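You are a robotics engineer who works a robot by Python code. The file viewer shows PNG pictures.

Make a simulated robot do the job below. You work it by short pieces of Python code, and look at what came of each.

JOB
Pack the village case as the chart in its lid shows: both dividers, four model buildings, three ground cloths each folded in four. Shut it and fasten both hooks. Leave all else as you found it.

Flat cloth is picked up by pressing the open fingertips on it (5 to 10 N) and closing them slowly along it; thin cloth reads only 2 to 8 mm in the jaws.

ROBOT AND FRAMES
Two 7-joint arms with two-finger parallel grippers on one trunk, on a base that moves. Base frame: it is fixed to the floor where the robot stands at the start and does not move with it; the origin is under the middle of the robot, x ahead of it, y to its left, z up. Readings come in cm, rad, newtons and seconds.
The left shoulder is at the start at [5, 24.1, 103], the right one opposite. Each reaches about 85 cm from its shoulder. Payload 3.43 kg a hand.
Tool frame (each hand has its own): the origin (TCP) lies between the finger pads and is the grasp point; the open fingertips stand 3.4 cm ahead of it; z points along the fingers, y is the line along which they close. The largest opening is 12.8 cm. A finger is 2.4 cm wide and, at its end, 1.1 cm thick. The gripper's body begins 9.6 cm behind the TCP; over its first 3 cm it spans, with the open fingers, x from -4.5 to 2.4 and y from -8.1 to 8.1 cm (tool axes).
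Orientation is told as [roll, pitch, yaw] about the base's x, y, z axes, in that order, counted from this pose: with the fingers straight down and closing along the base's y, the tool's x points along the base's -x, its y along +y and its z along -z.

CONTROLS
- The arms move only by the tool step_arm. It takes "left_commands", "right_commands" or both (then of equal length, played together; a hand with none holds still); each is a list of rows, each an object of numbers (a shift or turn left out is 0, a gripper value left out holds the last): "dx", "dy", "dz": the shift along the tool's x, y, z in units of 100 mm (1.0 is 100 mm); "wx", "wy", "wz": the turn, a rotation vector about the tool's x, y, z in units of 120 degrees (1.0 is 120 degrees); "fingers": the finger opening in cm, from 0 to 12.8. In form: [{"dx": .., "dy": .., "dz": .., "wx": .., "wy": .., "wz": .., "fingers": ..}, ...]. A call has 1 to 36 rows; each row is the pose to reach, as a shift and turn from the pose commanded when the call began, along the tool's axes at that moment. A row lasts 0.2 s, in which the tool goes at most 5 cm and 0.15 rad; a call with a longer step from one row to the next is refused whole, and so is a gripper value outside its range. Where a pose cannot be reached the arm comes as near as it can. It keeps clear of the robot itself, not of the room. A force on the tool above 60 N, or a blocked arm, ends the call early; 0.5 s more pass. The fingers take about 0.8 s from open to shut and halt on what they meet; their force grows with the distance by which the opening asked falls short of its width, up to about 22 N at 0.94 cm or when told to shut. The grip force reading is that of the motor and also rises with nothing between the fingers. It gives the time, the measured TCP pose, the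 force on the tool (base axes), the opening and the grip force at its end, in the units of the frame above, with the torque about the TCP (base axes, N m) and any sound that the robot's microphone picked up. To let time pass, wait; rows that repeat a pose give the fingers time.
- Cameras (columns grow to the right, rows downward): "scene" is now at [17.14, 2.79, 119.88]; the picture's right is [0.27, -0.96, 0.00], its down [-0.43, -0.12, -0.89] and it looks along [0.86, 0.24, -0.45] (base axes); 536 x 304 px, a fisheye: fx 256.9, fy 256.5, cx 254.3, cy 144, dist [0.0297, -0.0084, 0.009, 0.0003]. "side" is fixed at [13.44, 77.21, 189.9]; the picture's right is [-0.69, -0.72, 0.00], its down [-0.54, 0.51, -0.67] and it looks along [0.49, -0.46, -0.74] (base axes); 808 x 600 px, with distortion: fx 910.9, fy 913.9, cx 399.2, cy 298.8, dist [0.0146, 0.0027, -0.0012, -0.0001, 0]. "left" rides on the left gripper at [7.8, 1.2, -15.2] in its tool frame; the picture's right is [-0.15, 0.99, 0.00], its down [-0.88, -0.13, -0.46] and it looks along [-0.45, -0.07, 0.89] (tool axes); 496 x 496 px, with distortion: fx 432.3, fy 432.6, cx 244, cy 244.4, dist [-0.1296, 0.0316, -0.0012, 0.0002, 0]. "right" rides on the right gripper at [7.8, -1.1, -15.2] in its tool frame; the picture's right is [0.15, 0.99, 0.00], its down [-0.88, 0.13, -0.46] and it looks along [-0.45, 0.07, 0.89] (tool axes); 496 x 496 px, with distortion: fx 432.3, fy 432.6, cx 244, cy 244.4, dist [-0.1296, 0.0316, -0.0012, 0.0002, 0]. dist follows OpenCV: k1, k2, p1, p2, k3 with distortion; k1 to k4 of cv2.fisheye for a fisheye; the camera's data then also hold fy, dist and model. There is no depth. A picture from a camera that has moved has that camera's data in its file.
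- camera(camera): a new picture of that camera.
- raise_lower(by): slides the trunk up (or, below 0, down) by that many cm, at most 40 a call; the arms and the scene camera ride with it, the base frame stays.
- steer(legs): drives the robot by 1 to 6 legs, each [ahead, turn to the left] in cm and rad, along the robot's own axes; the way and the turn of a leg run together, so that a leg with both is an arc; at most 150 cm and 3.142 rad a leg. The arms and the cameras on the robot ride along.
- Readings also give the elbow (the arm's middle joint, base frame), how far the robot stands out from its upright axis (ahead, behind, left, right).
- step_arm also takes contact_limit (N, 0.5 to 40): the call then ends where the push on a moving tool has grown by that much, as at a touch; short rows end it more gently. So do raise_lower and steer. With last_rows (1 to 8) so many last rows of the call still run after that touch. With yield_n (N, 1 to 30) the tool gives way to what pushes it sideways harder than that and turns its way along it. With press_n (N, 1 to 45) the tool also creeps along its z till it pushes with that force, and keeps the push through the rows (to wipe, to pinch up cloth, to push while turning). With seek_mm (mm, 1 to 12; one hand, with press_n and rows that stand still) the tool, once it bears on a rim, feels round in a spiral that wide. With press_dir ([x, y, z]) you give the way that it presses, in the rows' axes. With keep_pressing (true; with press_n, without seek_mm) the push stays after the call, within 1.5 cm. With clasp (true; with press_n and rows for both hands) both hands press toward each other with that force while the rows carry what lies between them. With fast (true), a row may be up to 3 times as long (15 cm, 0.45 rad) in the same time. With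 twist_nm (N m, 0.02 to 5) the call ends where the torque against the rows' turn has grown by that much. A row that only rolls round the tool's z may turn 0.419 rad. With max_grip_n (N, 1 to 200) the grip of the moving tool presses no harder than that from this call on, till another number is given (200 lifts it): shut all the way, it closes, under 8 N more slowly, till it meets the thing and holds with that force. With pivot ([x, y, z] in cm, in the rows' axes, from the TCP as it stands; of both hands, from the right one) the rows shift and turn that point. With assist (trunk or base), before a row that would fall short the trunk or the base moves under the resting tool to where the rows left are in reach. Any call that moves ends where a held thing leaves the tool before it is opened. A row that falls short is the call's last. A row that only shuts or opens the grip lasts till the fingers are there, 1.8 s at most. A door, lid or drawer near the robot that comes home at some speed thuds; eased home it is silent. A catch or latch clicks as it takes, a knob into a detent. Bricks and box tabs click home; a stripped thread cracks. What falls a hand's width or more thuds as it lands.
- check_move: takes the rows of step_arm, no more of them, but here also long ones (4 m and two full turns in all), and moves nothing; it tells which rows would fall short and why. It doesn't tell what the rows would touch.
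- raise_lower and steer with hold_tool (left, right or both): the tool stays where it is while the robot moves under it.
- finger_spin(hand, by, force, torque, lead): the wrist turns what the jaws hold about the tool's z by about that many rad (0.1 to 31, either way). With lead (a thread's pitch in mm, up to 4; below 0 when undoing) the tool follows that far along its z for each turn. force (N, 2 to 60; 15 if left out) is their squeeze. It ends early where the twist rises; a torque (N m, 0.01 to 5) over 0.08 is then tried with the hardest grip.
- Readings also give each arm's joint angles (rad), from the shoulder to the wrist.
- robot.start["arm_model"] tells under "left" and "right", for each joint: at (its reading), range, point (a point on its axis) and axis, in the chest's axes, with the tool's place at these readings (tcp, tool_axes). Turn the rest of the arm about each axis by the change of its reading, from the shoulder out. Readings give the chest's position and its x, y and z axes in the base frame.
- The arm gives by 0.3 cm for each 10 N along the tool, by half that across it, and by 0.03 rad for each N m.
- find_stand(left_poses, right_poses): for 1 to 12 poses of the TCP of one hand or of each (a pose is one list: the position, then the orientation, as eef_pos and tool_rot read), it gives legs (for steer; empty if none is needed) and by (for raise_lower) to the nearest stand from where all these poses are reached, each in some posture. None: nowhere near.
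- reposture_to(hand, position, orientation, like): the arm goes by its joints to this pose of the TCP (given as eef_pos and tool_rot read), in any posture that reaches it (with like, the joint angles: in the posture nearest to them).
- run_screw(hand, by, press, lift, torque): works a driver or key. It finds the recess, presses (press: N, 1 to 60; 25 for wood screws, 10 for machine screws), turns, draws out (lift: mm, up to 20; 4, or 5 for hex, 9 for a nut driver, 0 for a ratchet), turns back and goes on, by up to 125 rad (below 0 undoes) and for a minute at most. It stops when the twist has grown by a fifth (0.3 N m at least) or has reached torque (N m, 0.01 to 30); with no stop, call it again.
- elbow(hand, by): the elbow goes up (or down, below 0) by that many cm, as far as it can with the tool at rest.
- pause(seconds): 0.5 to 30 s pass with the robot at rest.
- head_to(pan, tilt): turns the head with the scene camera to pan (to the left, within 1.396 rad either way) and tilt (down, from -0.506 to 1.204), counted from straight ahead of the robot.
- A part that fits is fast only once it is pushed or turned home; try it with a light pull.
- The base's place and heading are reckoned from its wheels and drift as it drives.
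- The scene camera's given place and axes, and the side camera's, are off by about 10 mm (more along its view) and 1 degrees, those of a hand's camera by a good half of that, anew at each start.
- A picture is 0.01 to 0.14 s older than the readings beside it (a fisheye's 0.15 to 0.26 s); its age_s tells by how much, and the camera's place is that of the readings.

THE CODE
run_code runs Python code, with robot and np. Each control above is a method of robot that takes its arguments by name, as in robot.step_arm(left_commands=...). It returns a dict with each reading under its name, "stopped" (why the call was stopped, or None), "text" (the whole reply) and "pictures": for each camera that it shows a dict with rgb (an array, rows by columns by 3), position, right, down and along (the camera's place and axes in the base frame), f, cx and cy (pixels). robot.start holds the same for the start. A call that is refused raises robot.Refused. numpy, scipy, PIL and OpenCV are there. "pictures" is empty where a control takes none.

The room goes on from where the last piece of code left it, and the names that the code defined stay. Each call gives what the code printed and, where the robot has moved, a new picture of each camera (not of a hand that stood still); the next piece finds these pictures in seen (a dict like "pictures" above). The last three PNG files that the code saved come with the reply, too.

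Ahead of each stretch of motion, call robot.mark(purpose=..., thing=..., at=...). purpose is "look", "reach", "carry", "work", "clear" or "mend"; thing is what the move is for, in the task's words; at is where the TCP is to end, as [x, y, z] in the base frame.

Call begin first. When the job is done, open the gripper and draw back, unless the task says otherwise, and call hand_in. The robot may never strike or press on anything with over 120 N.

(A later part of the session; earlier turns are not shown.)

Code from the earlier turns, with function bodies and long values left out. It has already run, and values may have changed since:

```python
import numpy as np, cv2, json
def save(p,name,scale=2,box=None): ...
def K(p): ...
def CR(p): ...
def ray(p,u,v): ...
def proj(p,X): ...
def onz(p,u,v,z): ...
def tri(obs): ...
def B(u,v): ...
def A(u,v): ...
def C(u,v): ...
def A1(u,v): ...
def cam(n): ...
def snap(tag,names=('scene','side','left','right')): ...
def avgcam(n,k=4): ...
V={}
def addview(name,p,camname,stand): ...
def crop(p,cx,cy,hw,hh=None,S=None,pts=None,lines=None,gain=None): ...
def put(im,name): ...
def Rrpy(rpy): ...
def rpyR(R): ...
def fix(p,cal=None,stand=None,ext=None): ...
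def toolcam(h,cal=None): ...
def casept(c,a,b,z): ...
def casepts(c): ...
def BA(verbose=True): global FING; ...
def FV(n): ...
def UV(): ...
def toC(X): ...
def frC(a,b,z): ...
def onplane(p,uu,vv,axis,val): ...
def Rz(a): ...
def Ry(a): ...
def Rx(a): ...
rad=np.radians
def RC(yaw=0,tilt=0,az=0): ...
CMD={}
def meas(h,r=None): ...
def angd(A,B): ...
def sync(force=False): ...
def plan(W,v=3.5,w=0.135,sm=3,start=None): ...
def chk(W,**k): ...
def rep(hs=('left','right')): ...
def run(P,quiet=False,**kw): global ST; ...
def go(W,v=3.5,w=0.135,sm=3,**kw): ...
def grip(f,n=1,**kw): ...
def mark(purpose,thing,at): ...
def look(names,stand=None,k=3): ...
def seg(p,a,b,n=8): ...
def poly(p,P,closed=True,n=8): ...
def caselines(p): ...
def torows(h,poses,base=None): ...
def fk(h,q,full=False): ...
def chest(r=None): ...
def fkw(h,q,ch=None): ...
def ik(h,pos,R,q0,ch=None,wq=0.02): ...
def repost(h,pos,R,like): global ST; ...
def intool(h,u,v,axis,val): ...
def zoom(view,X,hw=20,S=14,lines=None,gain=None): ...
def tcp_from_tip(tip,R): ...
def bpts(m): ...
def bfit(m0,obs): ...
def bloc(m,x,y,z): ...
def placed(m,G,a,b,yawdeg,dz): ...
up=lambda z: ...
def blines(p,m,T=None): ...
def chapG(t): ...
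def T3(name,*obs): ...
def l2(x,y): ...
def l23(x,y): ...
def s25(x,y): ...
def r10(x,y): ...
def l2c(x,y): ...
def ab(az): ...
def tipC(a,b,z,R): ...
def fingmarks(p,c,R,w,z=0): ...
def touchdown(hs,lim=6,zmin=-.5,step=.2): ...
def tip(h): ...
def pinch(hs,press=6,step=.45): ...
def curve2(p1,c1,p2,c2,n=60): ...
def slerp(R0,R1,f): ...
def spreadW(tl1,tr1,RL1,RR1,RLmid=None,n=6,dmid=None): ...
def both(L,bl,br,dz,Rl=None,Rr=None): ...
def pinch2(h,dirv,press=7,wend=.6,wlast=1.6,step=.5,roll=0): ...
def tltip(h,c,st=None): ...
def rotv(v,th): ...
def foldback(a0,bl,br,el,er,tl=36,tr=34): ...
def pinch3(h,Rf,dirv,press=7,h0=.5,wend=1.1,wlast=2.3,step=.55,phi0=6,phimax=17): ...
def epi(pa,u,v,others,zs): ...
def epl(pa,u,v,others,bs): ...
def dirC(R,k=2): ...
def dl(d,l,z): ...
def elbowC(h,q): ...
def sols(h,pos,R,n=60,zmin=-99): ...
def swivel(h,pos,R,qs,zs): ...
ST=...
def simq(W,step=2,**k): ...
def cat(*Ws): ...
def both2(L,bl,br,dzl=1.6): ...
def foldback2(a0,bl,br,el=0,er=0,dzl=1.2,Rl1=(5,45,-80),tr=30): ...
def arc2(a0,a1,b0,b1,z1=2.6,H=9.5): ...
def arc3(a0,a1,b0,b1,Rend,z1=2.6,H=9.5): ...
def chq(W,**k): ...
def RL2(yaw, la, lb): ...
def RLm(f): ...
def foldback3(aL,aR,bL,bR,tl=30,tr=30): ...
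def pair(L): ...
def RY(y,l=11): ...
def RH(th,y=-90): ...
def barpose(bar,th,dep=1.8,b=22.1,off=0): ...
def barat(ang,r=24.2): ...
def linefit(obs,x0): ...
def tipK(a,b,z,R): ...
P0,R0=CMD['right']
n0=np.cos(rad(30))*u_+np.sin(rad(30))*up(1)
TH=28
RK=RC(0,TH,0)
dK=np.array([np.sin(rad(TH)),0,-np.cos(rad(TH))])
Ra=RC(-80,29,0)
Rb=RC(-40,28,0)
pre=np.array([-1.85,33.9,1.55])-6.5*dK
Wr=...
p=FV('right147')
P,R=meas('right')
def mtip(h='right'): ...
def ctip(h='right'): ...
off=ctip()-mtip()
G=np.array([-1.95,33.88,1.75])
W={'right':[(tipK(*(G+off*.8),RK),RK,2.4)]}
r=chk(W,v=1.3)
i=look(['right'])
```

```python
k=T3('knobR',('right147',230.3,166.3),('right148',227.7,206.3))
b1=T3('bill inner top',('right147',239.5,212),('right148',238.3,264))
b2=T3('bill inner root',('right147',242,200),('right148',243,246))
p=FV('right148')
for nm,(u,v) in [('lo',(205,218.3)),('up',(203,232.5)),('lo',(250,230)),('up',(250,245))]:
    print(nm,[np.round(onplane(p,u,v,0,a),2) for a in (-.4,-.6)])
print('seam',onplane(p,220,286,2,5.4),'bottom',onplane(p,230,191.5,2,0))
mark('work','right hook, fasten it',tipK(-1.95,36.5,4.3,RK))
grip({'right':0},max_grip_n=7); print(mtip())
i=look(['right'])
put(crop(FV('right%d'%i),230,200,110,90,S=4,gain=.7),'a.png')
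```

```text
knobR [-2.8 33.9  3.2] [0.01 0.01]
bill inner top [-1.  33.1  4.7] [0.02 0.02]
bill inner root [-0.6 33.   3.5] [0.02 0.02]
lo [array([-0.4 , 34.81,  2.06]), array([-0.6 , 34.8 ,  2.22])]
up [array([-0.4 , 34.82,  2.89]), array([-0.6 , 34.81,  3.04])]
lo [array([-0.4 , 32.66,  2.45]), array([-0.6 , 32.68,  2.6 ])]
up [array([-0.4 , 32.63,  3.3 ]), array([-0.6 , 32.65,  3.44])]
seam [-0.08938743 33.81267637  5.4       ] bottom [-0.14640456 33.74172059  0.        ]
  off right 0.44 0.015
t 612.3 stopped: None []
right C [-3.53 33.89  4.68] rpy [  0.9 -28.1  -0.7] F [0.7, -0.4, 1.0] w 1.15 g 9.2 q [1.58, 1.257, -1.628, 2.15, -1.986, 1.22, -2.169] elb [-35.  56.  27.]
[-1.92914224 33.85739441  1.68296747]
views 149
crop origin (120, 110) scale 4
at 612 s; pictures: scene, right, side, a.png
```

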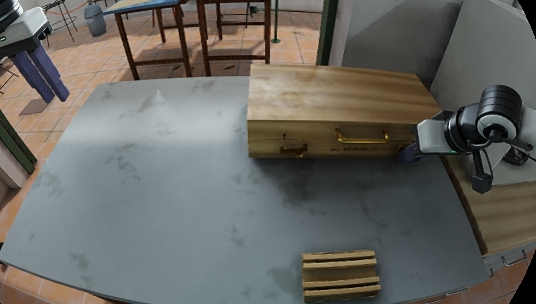

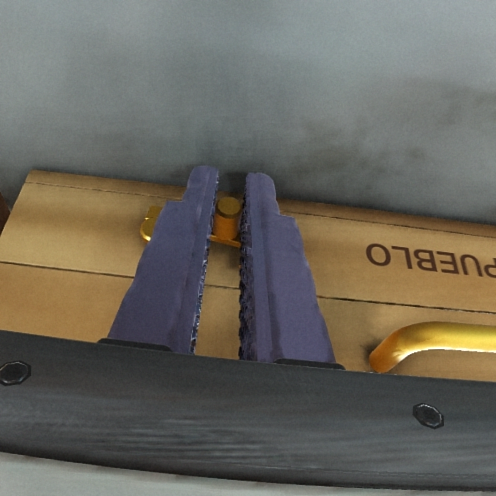

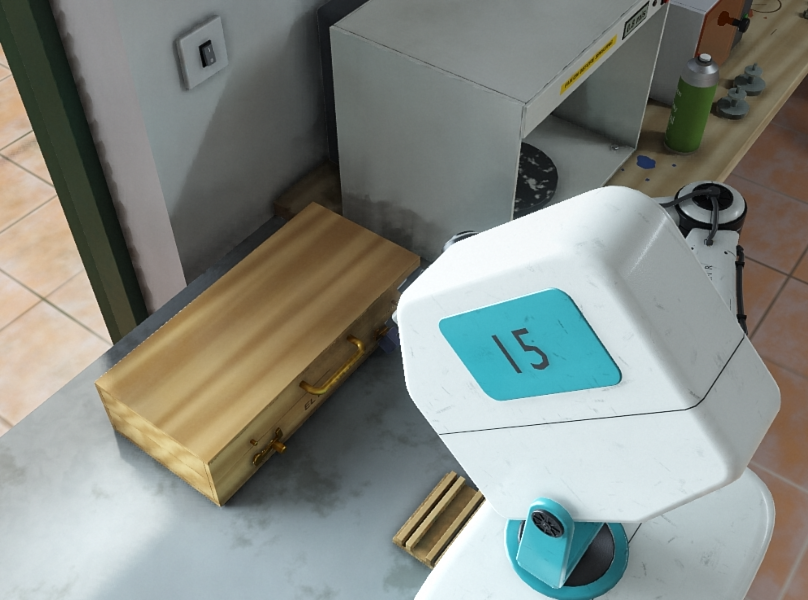

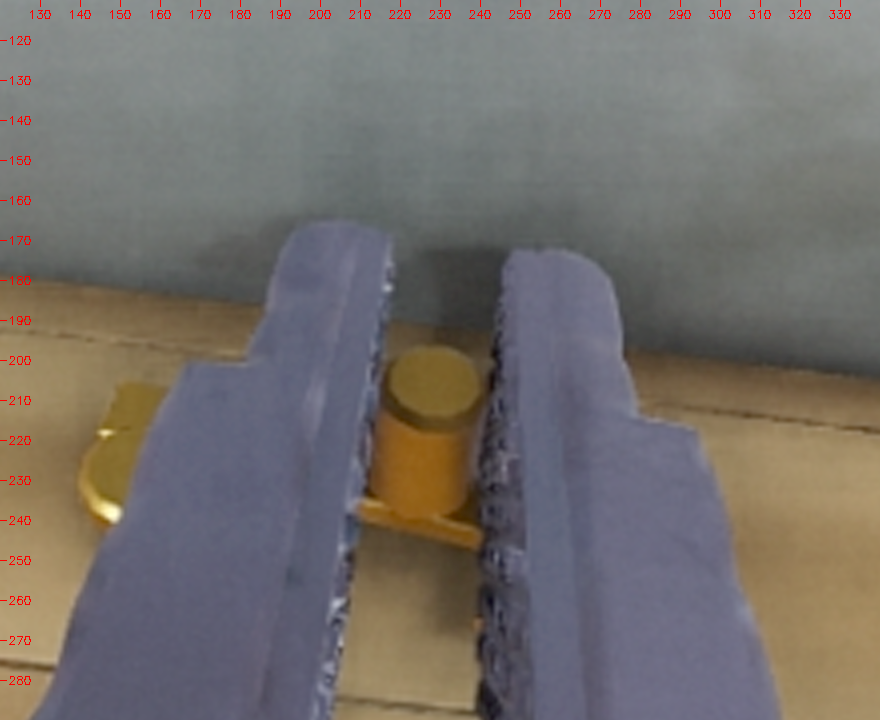

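```python
p=FV('right149')
put(crop(p,160,225,32,28,S=14,gain=.7),'a.png')
for (u,v) in [(149,205.3),(161,207.3),(145.3,217.5),(141.5,223),(140.3,229),(142,234),(145,237),(149,238.5)]:
    print((u,v),[np.round(onplane(p,u,v,0,a),2)[1:] for a in (-.4,-.6)])
put(crop(FV('side147'),268,447,30,28,S=16,gain=.6),'b.png')
print([n for n in V if n.startswith(('left','right'))][:200])
```

```text
crop origin (128, 197) scale 14
(149, 205.3) [array([37.54,  1.67]), array([37.51,  1.83])]
(161, 207.3) [array([36.97,  1.71]), array([36.94,  1.87])]
(145.3, 217.5) [array([37.59,  2.41]), array([37.55,  2.56])]
(141.5, 223) [array([37.7 ,  2.75]), array([37.66,  2.89])]
(140.3, 229) [array([37.69,  3.09]), array([37.65,  3.23])]
(142, 234) [array([37.57,  3.35]), array([37.53,  3.49])]
(145, 237) [array([37.41,  3.49]), array([37.37,  3.63])]
(149, 238.5) [array([37.22,  3.55]), array([37.18,  3.69])]
crop origin (238, 419) scale 16
['left0', 'left1', 'left2', 'right0', 'right1', 'right2', 'right3', 'right4', 'right5', 'left6', 'right6', 'left7', 'left8', 'left9', 'right9', 'left10', 'right10', 'left11', 'right11', 'left12', 'right12', 'right13', 'left13', 'right14', 'left15', 'right15', 'left16', 'right16', 'left17', 'right17', 'left18', 'left19', 'left20', 'right20', 'left21', 'right21', 'left22', 'right22', 'left23', 'right23', 'right24', 'right25', 'left26', 'left27', 'left28', 'left29', 'left30', 'right30', 'left31', 'right31', 'left32', 'right32', 'left33', 'right33', 'left34', 'right34', 'left35', 'right35', 'left36', 'right36', 'left37', 'right37', 'left38', 'right38', 'left39', 'right39', 'left40', 'left41', 'left42', 'left43', 'left44', 'left45', 'left46', 'right47', 'right48', 'right49', 'left50', 'right50', 'right51', 'right52', 'left53', 'right53', 'left54', 'left56', 'left57',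 'left58', 'left59', 'left60', 'left61', 'right61', 'left62', 'right62', 'right63', 'right64', 'left65', 'right65', 'left66', 'right66', 'left67', 'right67', 'left68', 'right68', 'left69', 'left70', 'left71', 'left72', 'left73', 'left74', 'left75', 'right75', 'right76', 'right77', 'right78', 'right79', 'left80', 'right80', 'right81', 'left82', 'right82', 'left83', 'right83', 'left84', 'left85', 'left86', 'left88', 'left89', 'left90', 'right90', 'left91', 'right91', 'left92', 'right92', 'left93', 'right93', 'left94', 'right94', 'left95', 'right95', 'left96', 'right96', 'left97', 'right97', 'left98', 'right98', 'left99', 'left100', 'left101', 'left102', 'right103', 'right104', 'right105', 'right106', 'left106', 'right107', 'left107', 'right108', 'right109', 'right110', 'left111', 'right111', 'left112', 'left113', 'right113', 'left114', 'right114', 'left115', 'right115', 'left116', 'right116', 'left117', 'right117', 'left118', 'right118', 'right119', 'left120', 'right120', 'left121', 'right121', 'left122', 'right122', 'left123', 'right123', 'left124', 'right124', 'left125', 'right125', 'left126', 'right126', 'left127', 'right127', 'left128', 'right128', 'left129', 'right129', 'left130', 'left131', 'left132', 'left133', 'left134', 'right135']
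at 612 s; pictures: a.png, b.png
```

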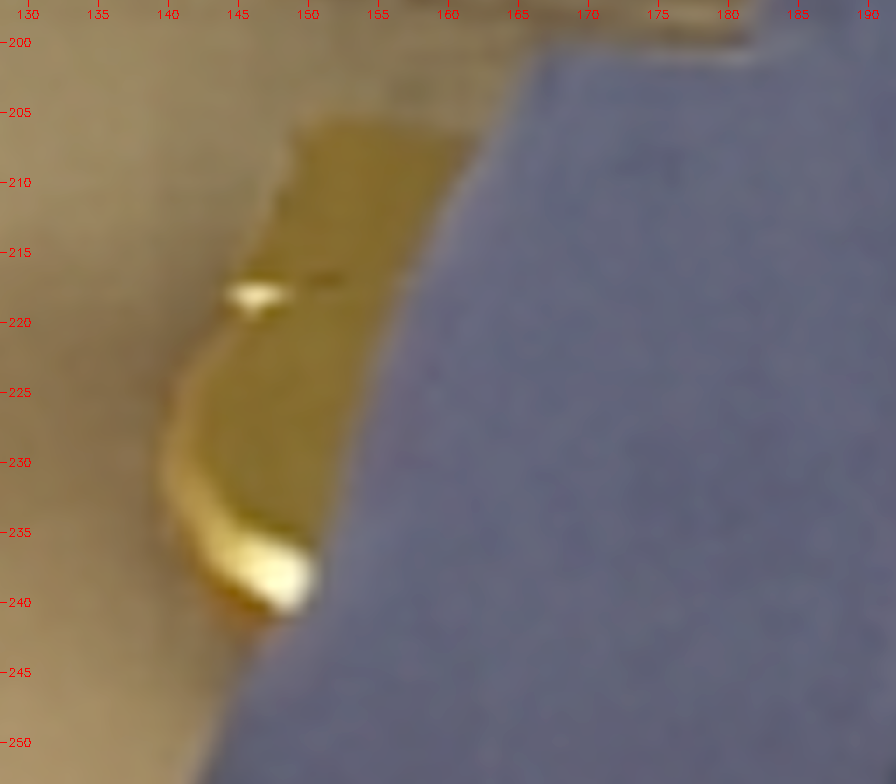

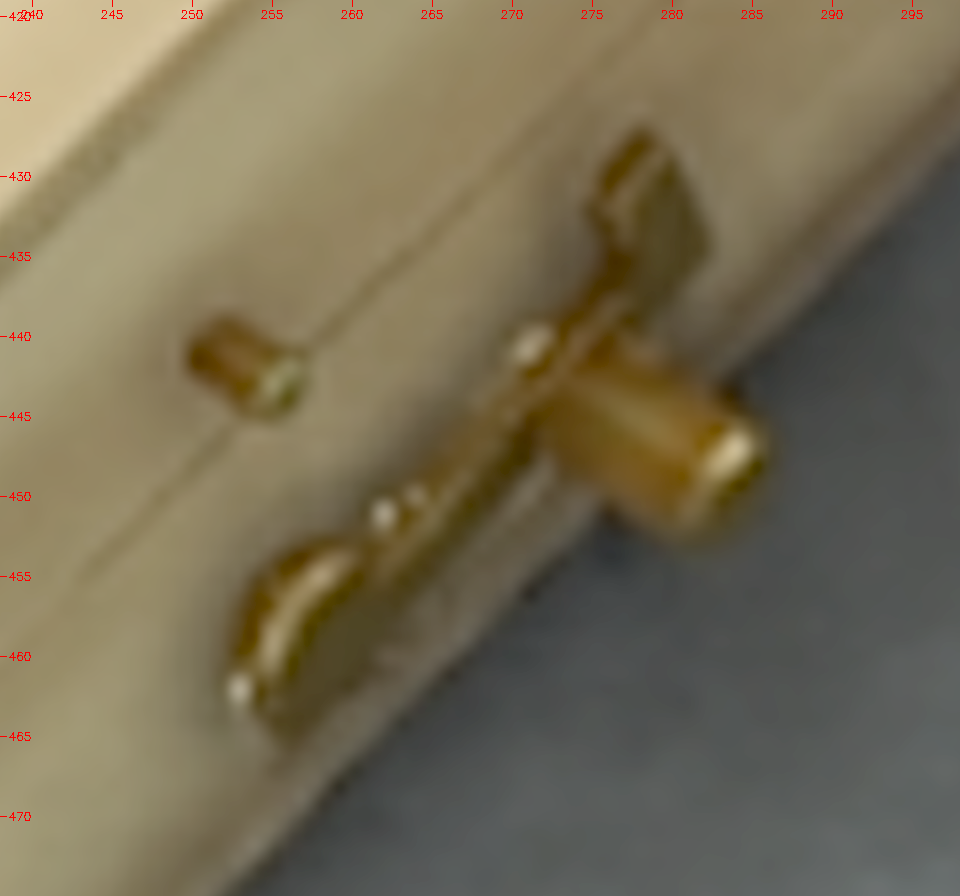

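```python
def hookrows(c0,R,ph0,phs,r=3.13,sg=1):
    return {'right':[(tipK(c0[0],c0[1]+sg*r*(np.cos(rad(ph0))-np.cos(rad(f))),c0[2]+r*(np.sin(rad(f))-np.sin(rad(ph0))),R),R,None) for f in phs]}
C0=ctip().copy()
P=hookrows(C0,RK,-3.5,np.linspace(-3.5,70,12)[1:])
run(P,contact_limit=7); print(mtip(),ctip()); print(ST['text'][:600])
i=look(['right'])
put(crop(FV('right%d'%i),230,200,110,90,S=4,gain=.7),'a.png')
```

```text
t 615.0 stopped: None []
right C [-3.52 35.71  8.06] rpy [  1.4 -28.5  -0.6] F [-2.0, 3.8, 1.6] w 1.15 g 7.4 q [1.632, 1.312, -1.571, 2.135, -1.883, 1.258, -2.274] elb [-37.  57.  27.]
[-1.90115226 35.64052665  5.07471849] [-2.02929103 35.94432665  5.24055207]
t: 615.0
left_eef_pos: [65.04, 88.29, 107.92]
left_tool_rot: [-0.005, -0.169, 0.157]
left_contact_force: [0.7, 0.1, -0.8]
left_wrist_torque: [-0.04, -0.01, 0.09]
left_width: 3.24
left_grip_force: 0.0
left_joint angles: [2.251, 1.093, -1.908, 1.573, 1.801, -1.691, 0.463]
left_elbow: [33.3, 95.0, 122.5]
right_eef_pos: [75.32, 17.19, 94.24]
right_tool_rot: [0.024, -0.497, 0.147]
right_contact_force: [-2.0, 3.8, 1.6]
right_wrist_torque: [0.17, 0.01, -0.09]
right_width: 1.15
right_grip_force: 7.4
right_joint angles: [1.632, 1.312, -1.571, 2.135, -1.883, 1.258, -2.274]
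right_elbow: [45.7, -8.7, 113.
views 150
crop origin (120, 110) scale 4
at 615 s; pictures: scene, right, side, a.png
```

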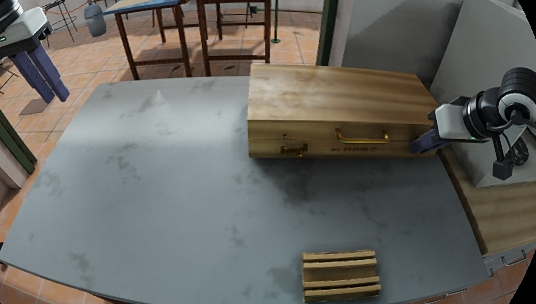

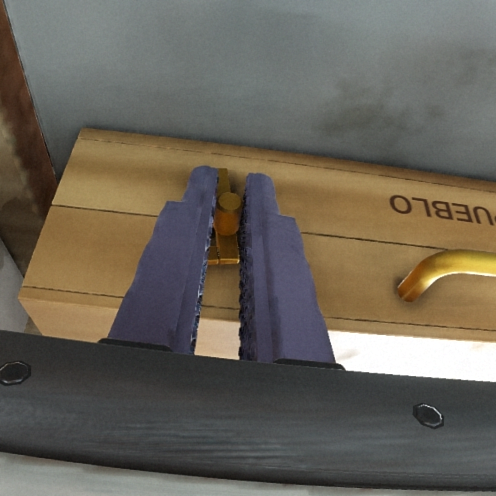

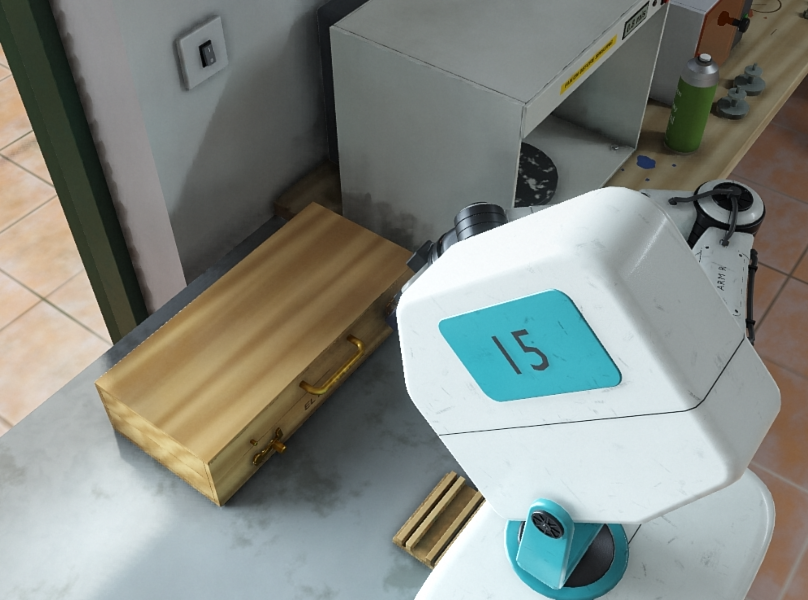

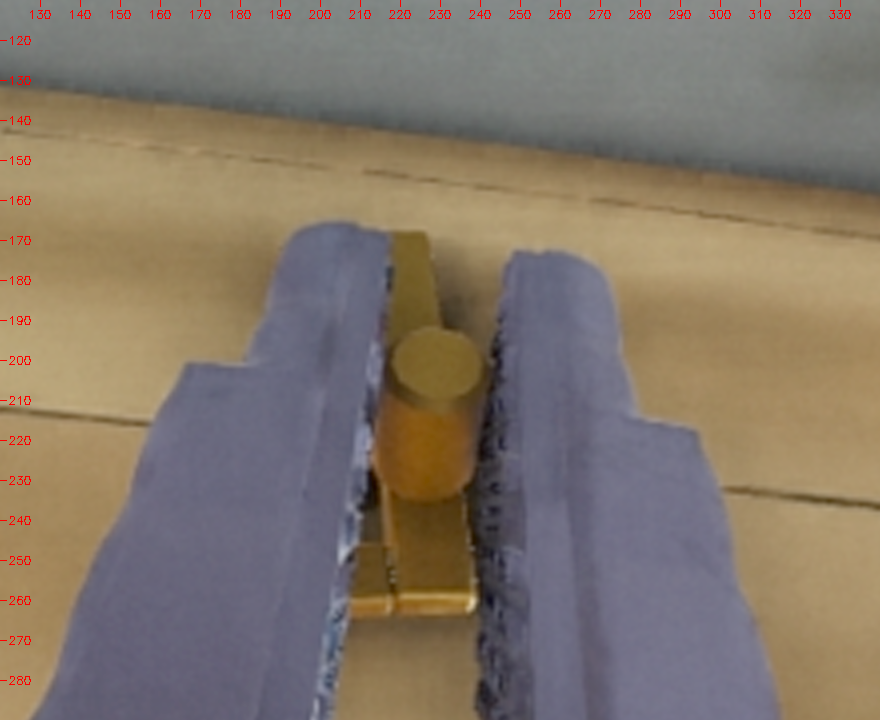

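```python
def hookang(p,pts,a=-.5):
    A,B=[onplane(p,u,v,0,a) for u,v in pts]; print(np.round(A,2),np.round(B,2),'angle',round(np.degrees(np.arctan2(B[2]-A[2],abs(0)+(A[1]-B[1]))),1))
hookang(FV('right150'),[(227,168),(238.5,258)])
P=hookrows(C0,RK,-3.5,np.linspace(70,88,7)[1:])
run(P,contact_limit=7); print(mtip(),ctip()); print([l for l in ST['text'].split('\n') if 'sound' in l or 'click' in l or 'right_contact' in l])
i=look(['right'])
put(crop(FV('right%d'%i),230,200,110,90,S=4,gain=.7),'a.png')
```

```text
[-0.5  35.82  2.2 ] [-0.5  34.96  7.55] angle 80.9
t 617.0 stopped: stopped in row 6 (right hand): the force on the tool changed by as much as was asked; the commanded pose now lies on the row's line, as far along as the tool got []
right C [-3.52 36.3   8.16] rpy [  1.2 -28.6  -0.6] F [0.9, 2.7, 0.8] w 1.19 g 8.4 q [1.628, 1.326, -1.566, 2.131, -1.881, 1.258, -2.292] elb [-37.  57.  27.]
[-1.88846851 36.24915963  5.1777642 ] [-1.88846851 36.24915963  5.1777642 ]
['right_contact_force: [0.9, 2.7, 0.8]']
views 151
crop origin (120, 110) scale 4
at 617 s; pictures: scene, right, side, a.png
```

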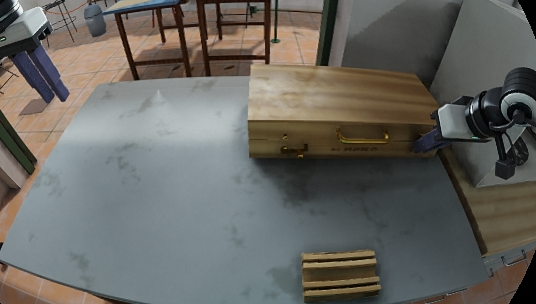

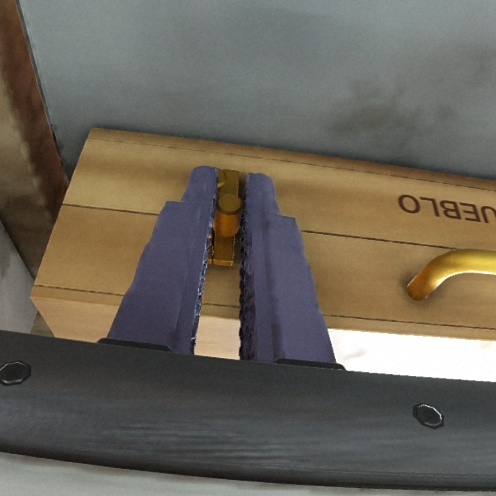

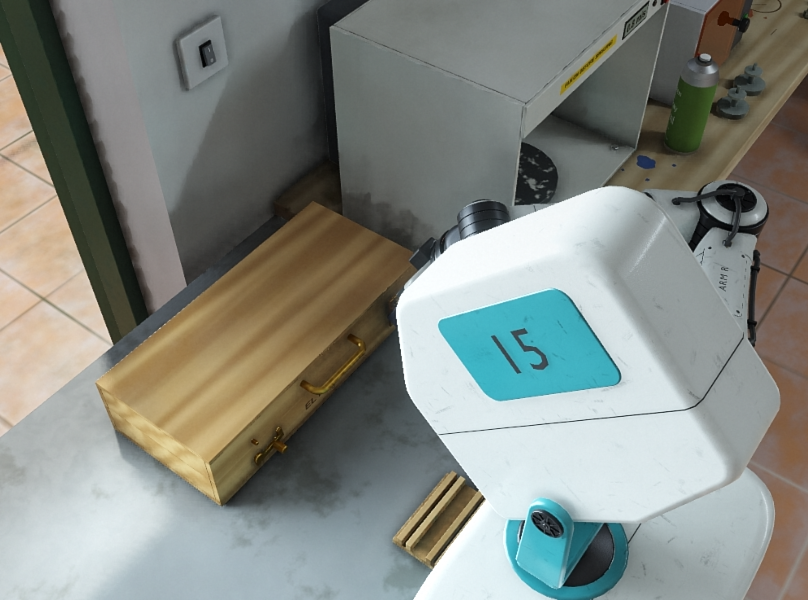

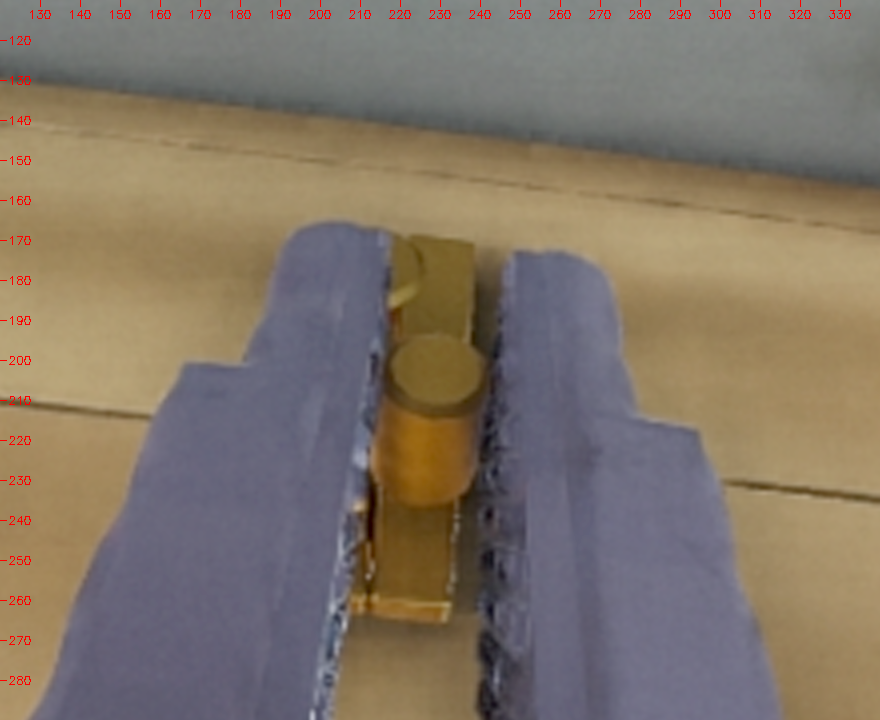

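```python
hookang(FV('right151'),[(238.5,171),(233,260)])
print(ST['text'][-400:])
c=mtip()
mark('clear','right hook',tipK(*(c+[-3.3,-2,3.5]),RK))
run({'right':[(tipK(c[0],c[1],c[2]+.25,RK),RK,2.4)]})
W={'right':[(tipK(c[0]-1.8,c[1],c[2]+1.4,RK),RK,2.6),(tipK(c[0]-3.8,c[1]-0.0,c[2]+2.6,RK),RK,None)]}
W={'right':[(tipK(c[0]-1.8,c[1],c[2]+1.2,RK),RK,2.6),(tipK(-6.2,31.5,7.6,RK),RK,None)]}
r=chk(W,v=2); go(W,v=2); print(mtip())
i=look(['right','scene','side'])
put(crop(FV('right%d'%i),150,190,110,90,S=4,gain=.7),'a.png')
```

```text
[-0.5  35.84  2.43] [-0.5  35.8   7.78] angle 89.6
g: [23.28, 41.87, 0.147]
stands out: [51.0, 28.0, 57.0, 60.0]
chest position: [23.16, 42.15, 113.04]
chest axes: [[0.9891, 0.1474, -0.0001], [-0.1474, 0.9891, -0.0003], [0.0001, 0.0003, 1.0]]
head pan, tilt: [0.002, 0.798]
stops so far: 1
stopped in row 6 (right hand): the force on the tool changed by as much as was asked; the commanded pose now lies on the row's line, as far along as the tool got
t 617.9 stopped: None []
right C [-3.55 36.32  8.19] rpy [ -0.2 -27.6  -0.3] F [-0.4, -0.2, 0.4] w 2.38 g 0.1 q [1.635, 1.304, -1.564, 2.124, -1.881, 1.297, -2.281] elb [-37.  57.  28.]
6 rows: every row is in reach
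t 619.4 stopped: None []
right C [-7.88 31.54 10.39] rpy [ -0.3 -27.7  -0.3] F [-1.1, -0.4, 0.7] w 2.66 g 0.0 q [1.674, 1.267, -1.51, 2.314, -1.861, 1.429, -2.082] elb [-36.  56.  28.]
[-6.29301994 31.56049234  7.3830744 ]
views 152
crop origin (40, 100) scale 4
at 619 s; pictures: scene, right, side, a.png
```

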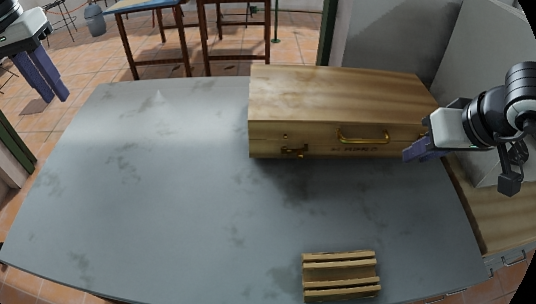

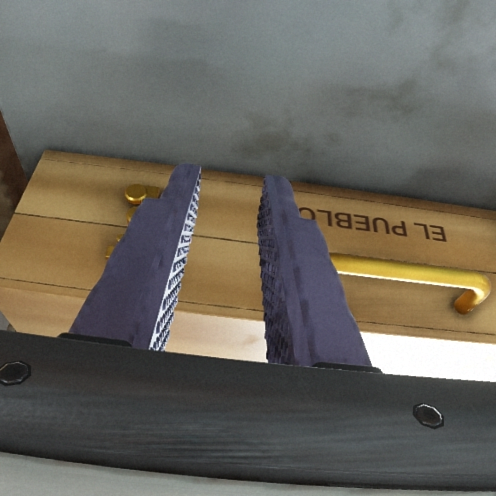

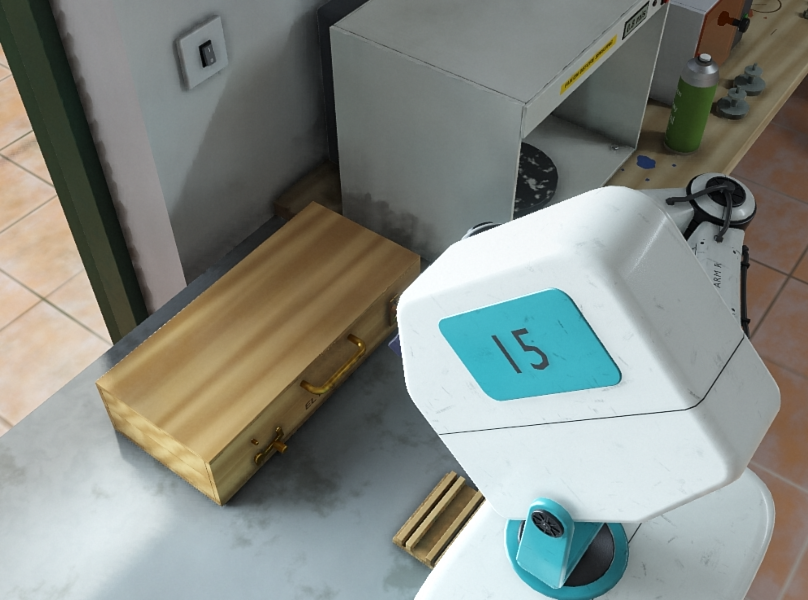

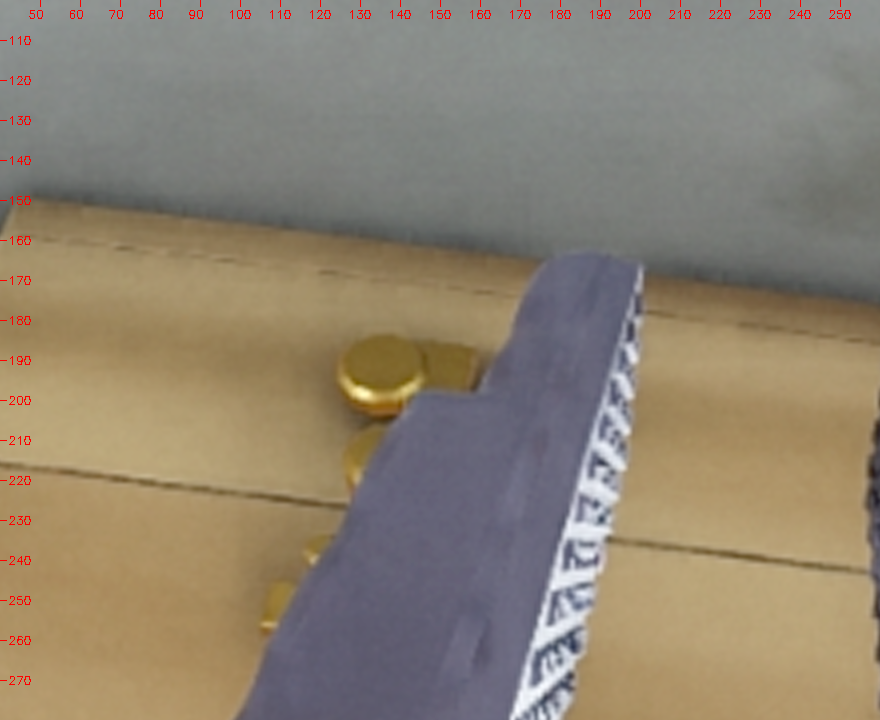

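```python
pre=np.array([-1.95,10.3,1.5])-6.0*dK
W={'right':[(tipK(-6.6,22,7.9,RK),RK,None),(tipK(-6.0,14,7.6,RK),RK,None),(tipK(pre[0],pre[1],pre[2]+.25,RK),RK,2.6)]}
simq(W); r=chk(W)
if 'short' not in r['text']:
    mark('reach','left hook',tipK(-1.95,10.3,1.5,RK))
    go(W); print(mtip(),ctip())
    i=look(['right','scene','side'])
    put(crop(FV('right%d'%i),250,180,110,80,S=4,gain=.7),'a.png')
    put(crop(FV('scene%d'%i),415,140,30,24,S=14,gain=.7),'b.png')
```

```text
right margin [1.27 0.9  1.02 0.18 0.93 0.4  0.94] min|q6| 1.43 elbow zmin 28 end [ 1.68  0.5  -1.54  2.11 -1.93  1.6  -1.55] [-18.  40.  30.] err 0.0
9 rows: every row is in reach
t 621.5 stopped: None []
right C [-6.33 10.33  9.77] rpy [ -0.4 -27.5  -0.3] F [2.1, -0.9, 0.5] w 2.66 g 0.1 q [1.682, 0.49, -1.548, 2.096, -1.929, 1.606, -1.548] elb [-18.  40.  30.]
[-4.7564502  10.35907383  6.75680636] [-4.76682938 10.3         7.04768556]
views 153
crop origin (140, 100) scale 4
crop origin (385, 116) scale 14
at 622 s; pictures: scene, right, side, a.png, b.png
```

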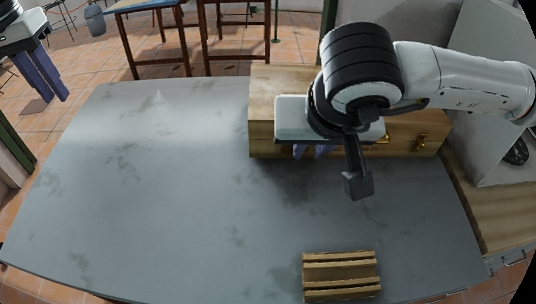

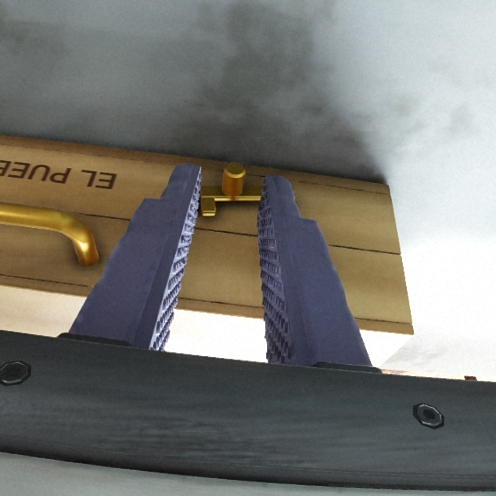

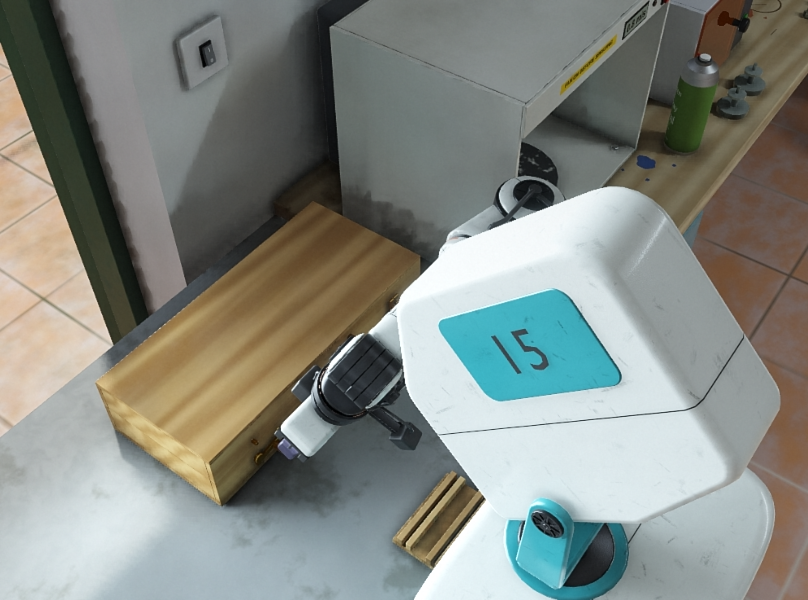

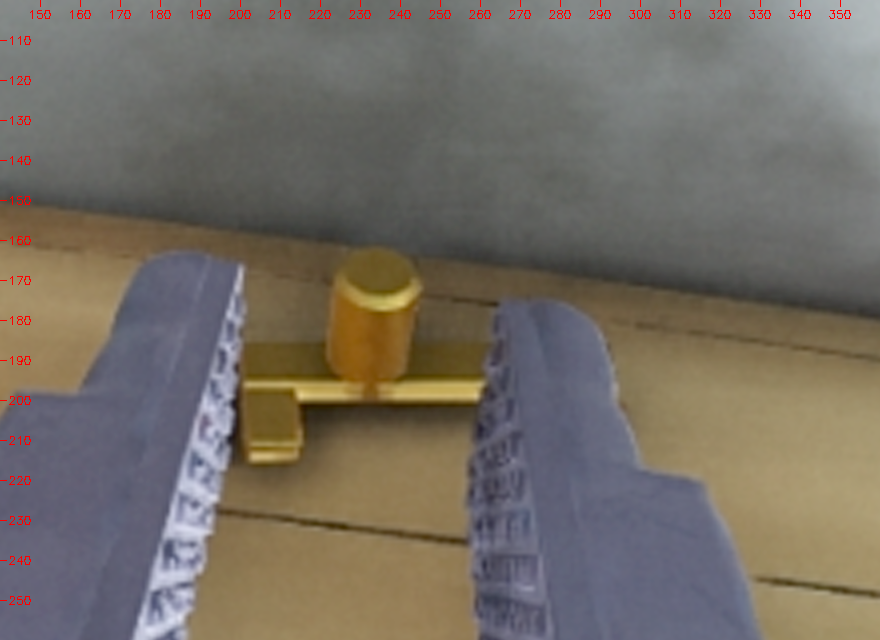

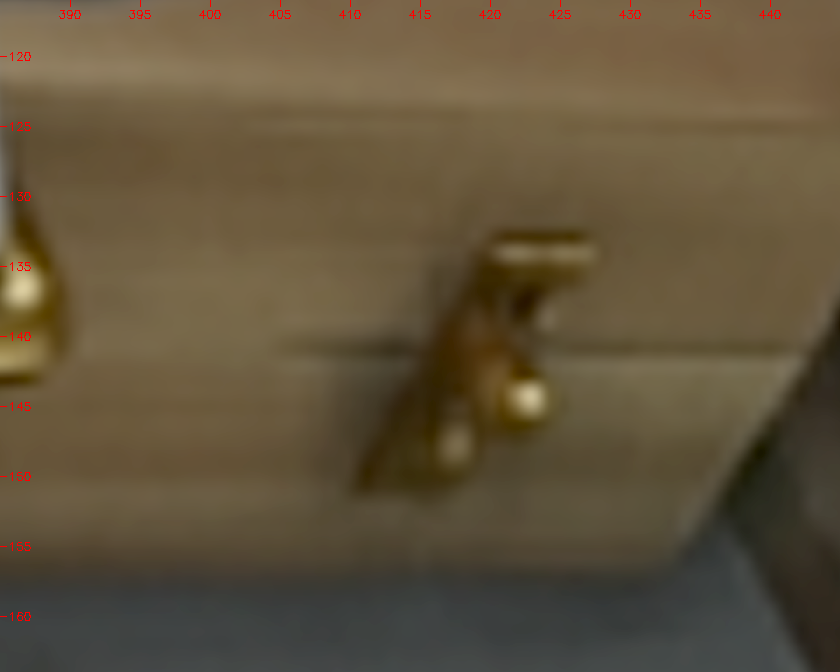

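```python
p=FV('right153')
for nm,(u,v),zs in [('bottom',(200,156.5),(0,)),('bottom',(300,171),(0,)),('bottomcorner',(388,184),(0,)),('seam',(225,231.5),(5.4,)),('seamcorner',(401,254),(5.4,))]:
    print(nm,[np.round(onplane(p,u,v,2,z),2) for z in zs])
for nm,(u,v),aa in [('knobend',(234.4,168),(-2.2,-2.4)),('lo',(203,185.5),(-.5,)),('lo',(260,186),(-.5,)),('up',(217,195),(-.5,)),('up',(260,195.3),(-.5,)),('knob L',(223.5,171),(-2.2,)),('knob R',(245.3,172),(-2.2,))]:
    print(nm,[np.round(onplane(p,u,v,0,a),2) for a in aa])
p2=FV('right152'); print('pivot R now',[np.round(onplane(p2,135.5,191.5,0,a),2) for a in (-.6,-.8)], 'corner',onplane(p2,44,150,2,0))
```

```text
bottom [array([-0.26, 12.39,  0.  ])]
bottom [array([-0.19,  6.04,  0.  ])]
bottomcorner [array([-0.19,  0.2 ,  0.  ])]
seam [array([-0.08, 10.3 ,  5.4 ])]
seamcorner [array([-0.09,  0.1 ,  5.4 ])]
knobend [array([-2.2 , 10.22,  2.56]), array([-2.4 , 10.23,  2.76])]
lo [array([-0.5 , 11.88,  2.6 ])]
lo [array([-0.5 ,  8.56,  2.04])]
up [array([-0.5 , 11.  ,  3.19])]
up [array([-0.5 ,  8.52,  2.78])]
knob L [array([-2.2, 10.8,  2.9])]
knob R [array([-2.2 ,  9.6 ,  2.75])]
pivot R now [array([-0.6 , 37.15,  3.14]), array([-0.8 , 37.1 ,  3.31])] corner [ 0.00771875 44.09765251  0.        ]
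at 622 s; pictures: none, as the robot has not moved
```

```python
off=ctip()-mtip()
G=np.array([-2.0,10.22,1.7])
W={'right':[(tipK(*(G+off*[0,.5,1]),RK),RK,2.4)]}
r=chk(W,v=1.3)
go(W,v=1.3,contact_limit=6); print(mtip(),ctip())
i=look(['right'])
p=FV('right%d'%i); P_,R_=meas('right')
put(crop(p,230,200,110,90,S=4,gain=.7),'a.png')
```

```text
7 rows: every row is in reach
t 624.3 stopped: None []
right C [-3.57 10.29  4.72] rpy [ -0.3 -27.5  -0.3] F [-0.6, -1.3, 1.4] w 2.38 g 0.1 q [1.592, 0.482, -1.632, 2.007, -2.058, 1.504, -1.588] elb [-18.  40.  27.]
[-1.99637789 10.31250946  1.70677017] [-2.         10.19046308  1.9908792 ]
views 154
crop origin (120, 110) scale 4
at 624 s; pictures: scene, right, side, a.png
```

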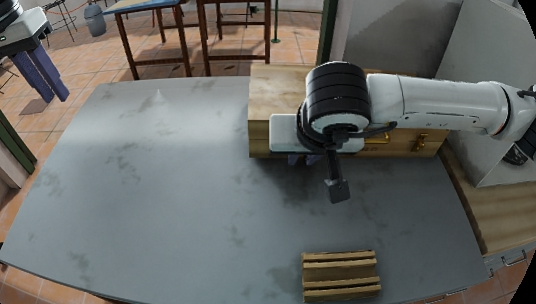

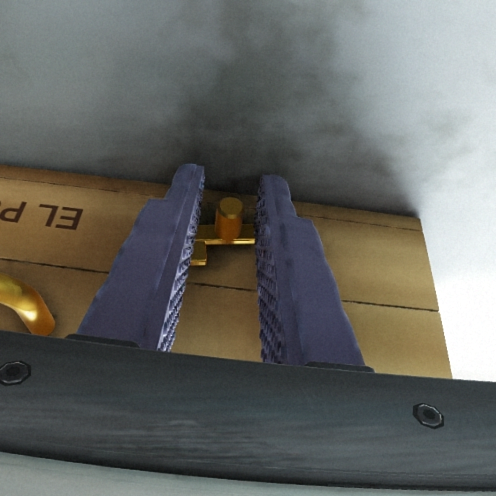

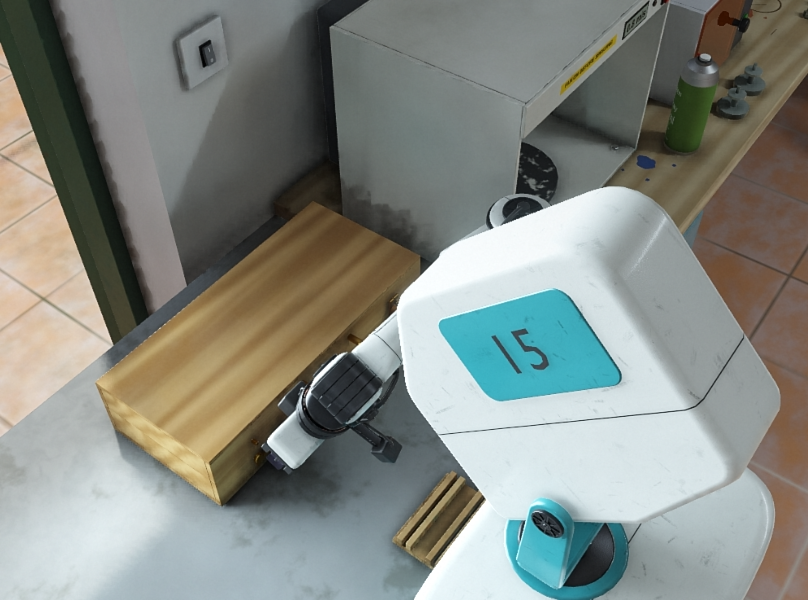

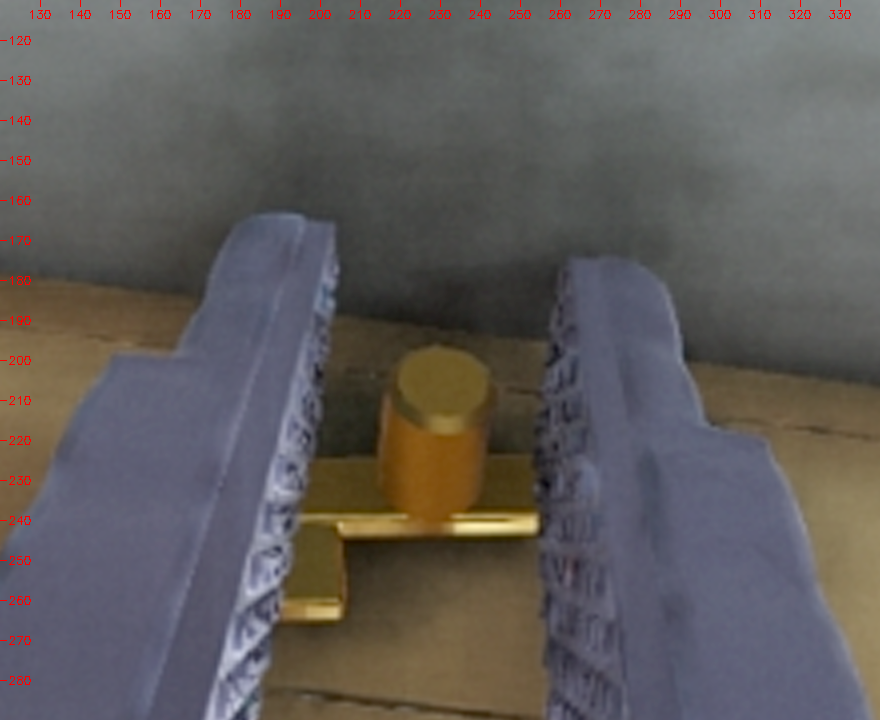

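```python
mark('work','left hook, fasten it',tipK(-2.0,7.8,5.1,RK))
grip({'right':0},max_grip_n=7)
C0=ctip().copy()
P=hookrows(C0,RK,-3.5,list(np.linspace(-3.5,68,11)[1:])+list(np.linspace(68,87,7)[1:]),sg=-1)
run(P,contact_limit=9); print(mtip(),ctip()); print([l for l in ST['text'].split('\n') if 'sound' in l or 'click' in l or 'right_contact' in l])
i=look(['right'])
put(crop(FV('right%d'%i),230,200,110,90,S=4,gain=.7),'a.png')
```

```text
t 625.7 stopped: None []
right C [-3.57 10.21  4.72] rpy [ -0.2 -27.5  -0.2] F [-0.4, -1.4, 1.7] w 1.15 g 8.8 q [1.59, 0.482, -1.63, 2.007, -2.058, 1.503, -1.59] elb [-18.  40.  27.]
t 629.5 stopped: stopped in row 16 (right hand): the force on the tool changed by as much as was asked; the commanded pose now lies on the row's line, as far along as the tool got []
right C [-3.51  7.87  8.11] rpy [ -0.6 -27.6  -0.3] F [0.7, -4.5, 1.8] w 1.19 g 8.2 q [1.649, 0.398, -1.58, 1.951, -1.977, 1.566, -1.585] elb [-17.  37.  29.]
[-1.93206202  7.912403    5.10006086] [-1.93206202  7.912403    5.10006086]
['right_contact_force: [0.7, -4.5, 1.8]']
views 155
crop origin (120, 110) scale 4
at 629 s; pictures: scene, right, side, a.png
```

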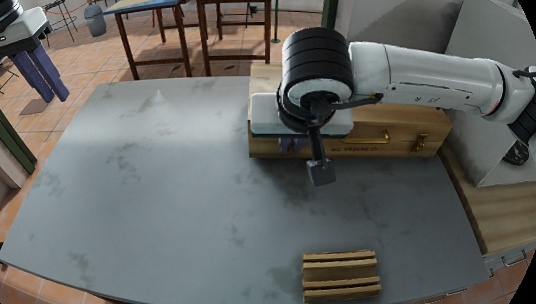

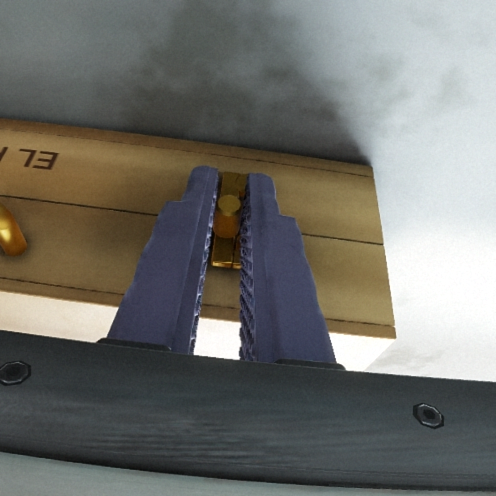

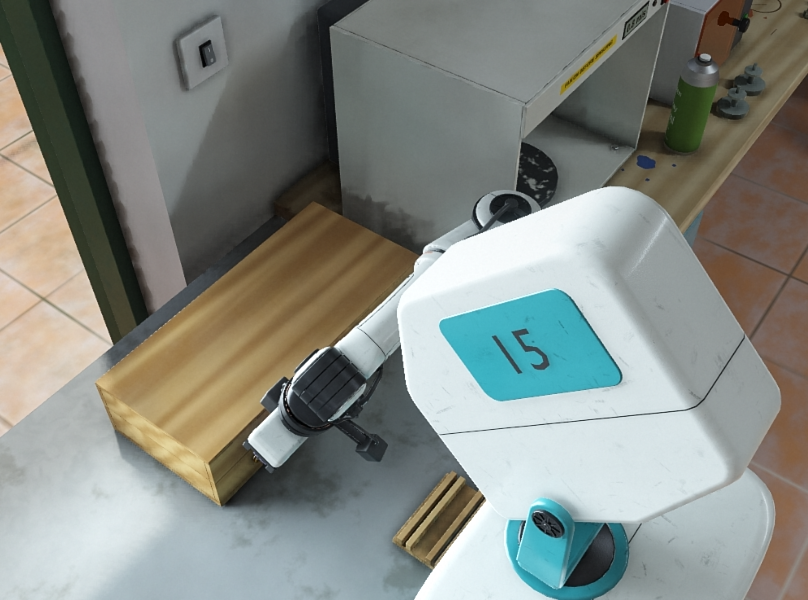

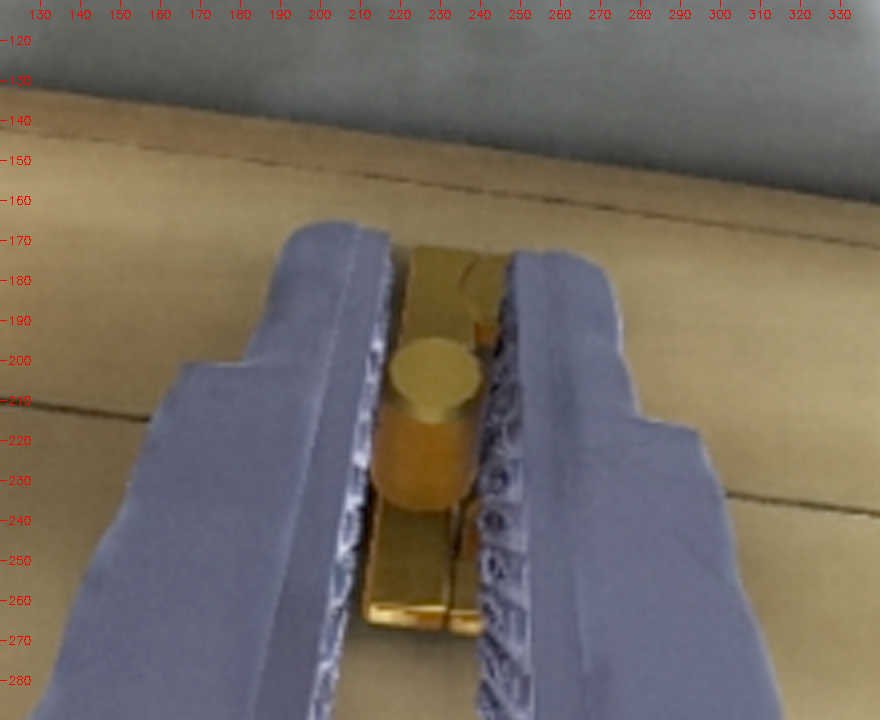

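```python
hookang(FV('right155'),[(223.3,172),(211.7,260)])
p=FV('right155'); print(onplane(p,373,167,2,0),onplane(p,383,244,2,5.4))
put(crop(p,228,245,25,28,S=14,gain=.6),'a.png')
```

```text
[-0.5   8.36  2.45] [-0.5   8.34  7.81] angle 89.7
[-0.08336979  0.03223873  0.        ] [-0.10173592  0.12424739  5.4       ]
crop origin (203, 217) scale 14
at 629 s; pictures: a.png
```

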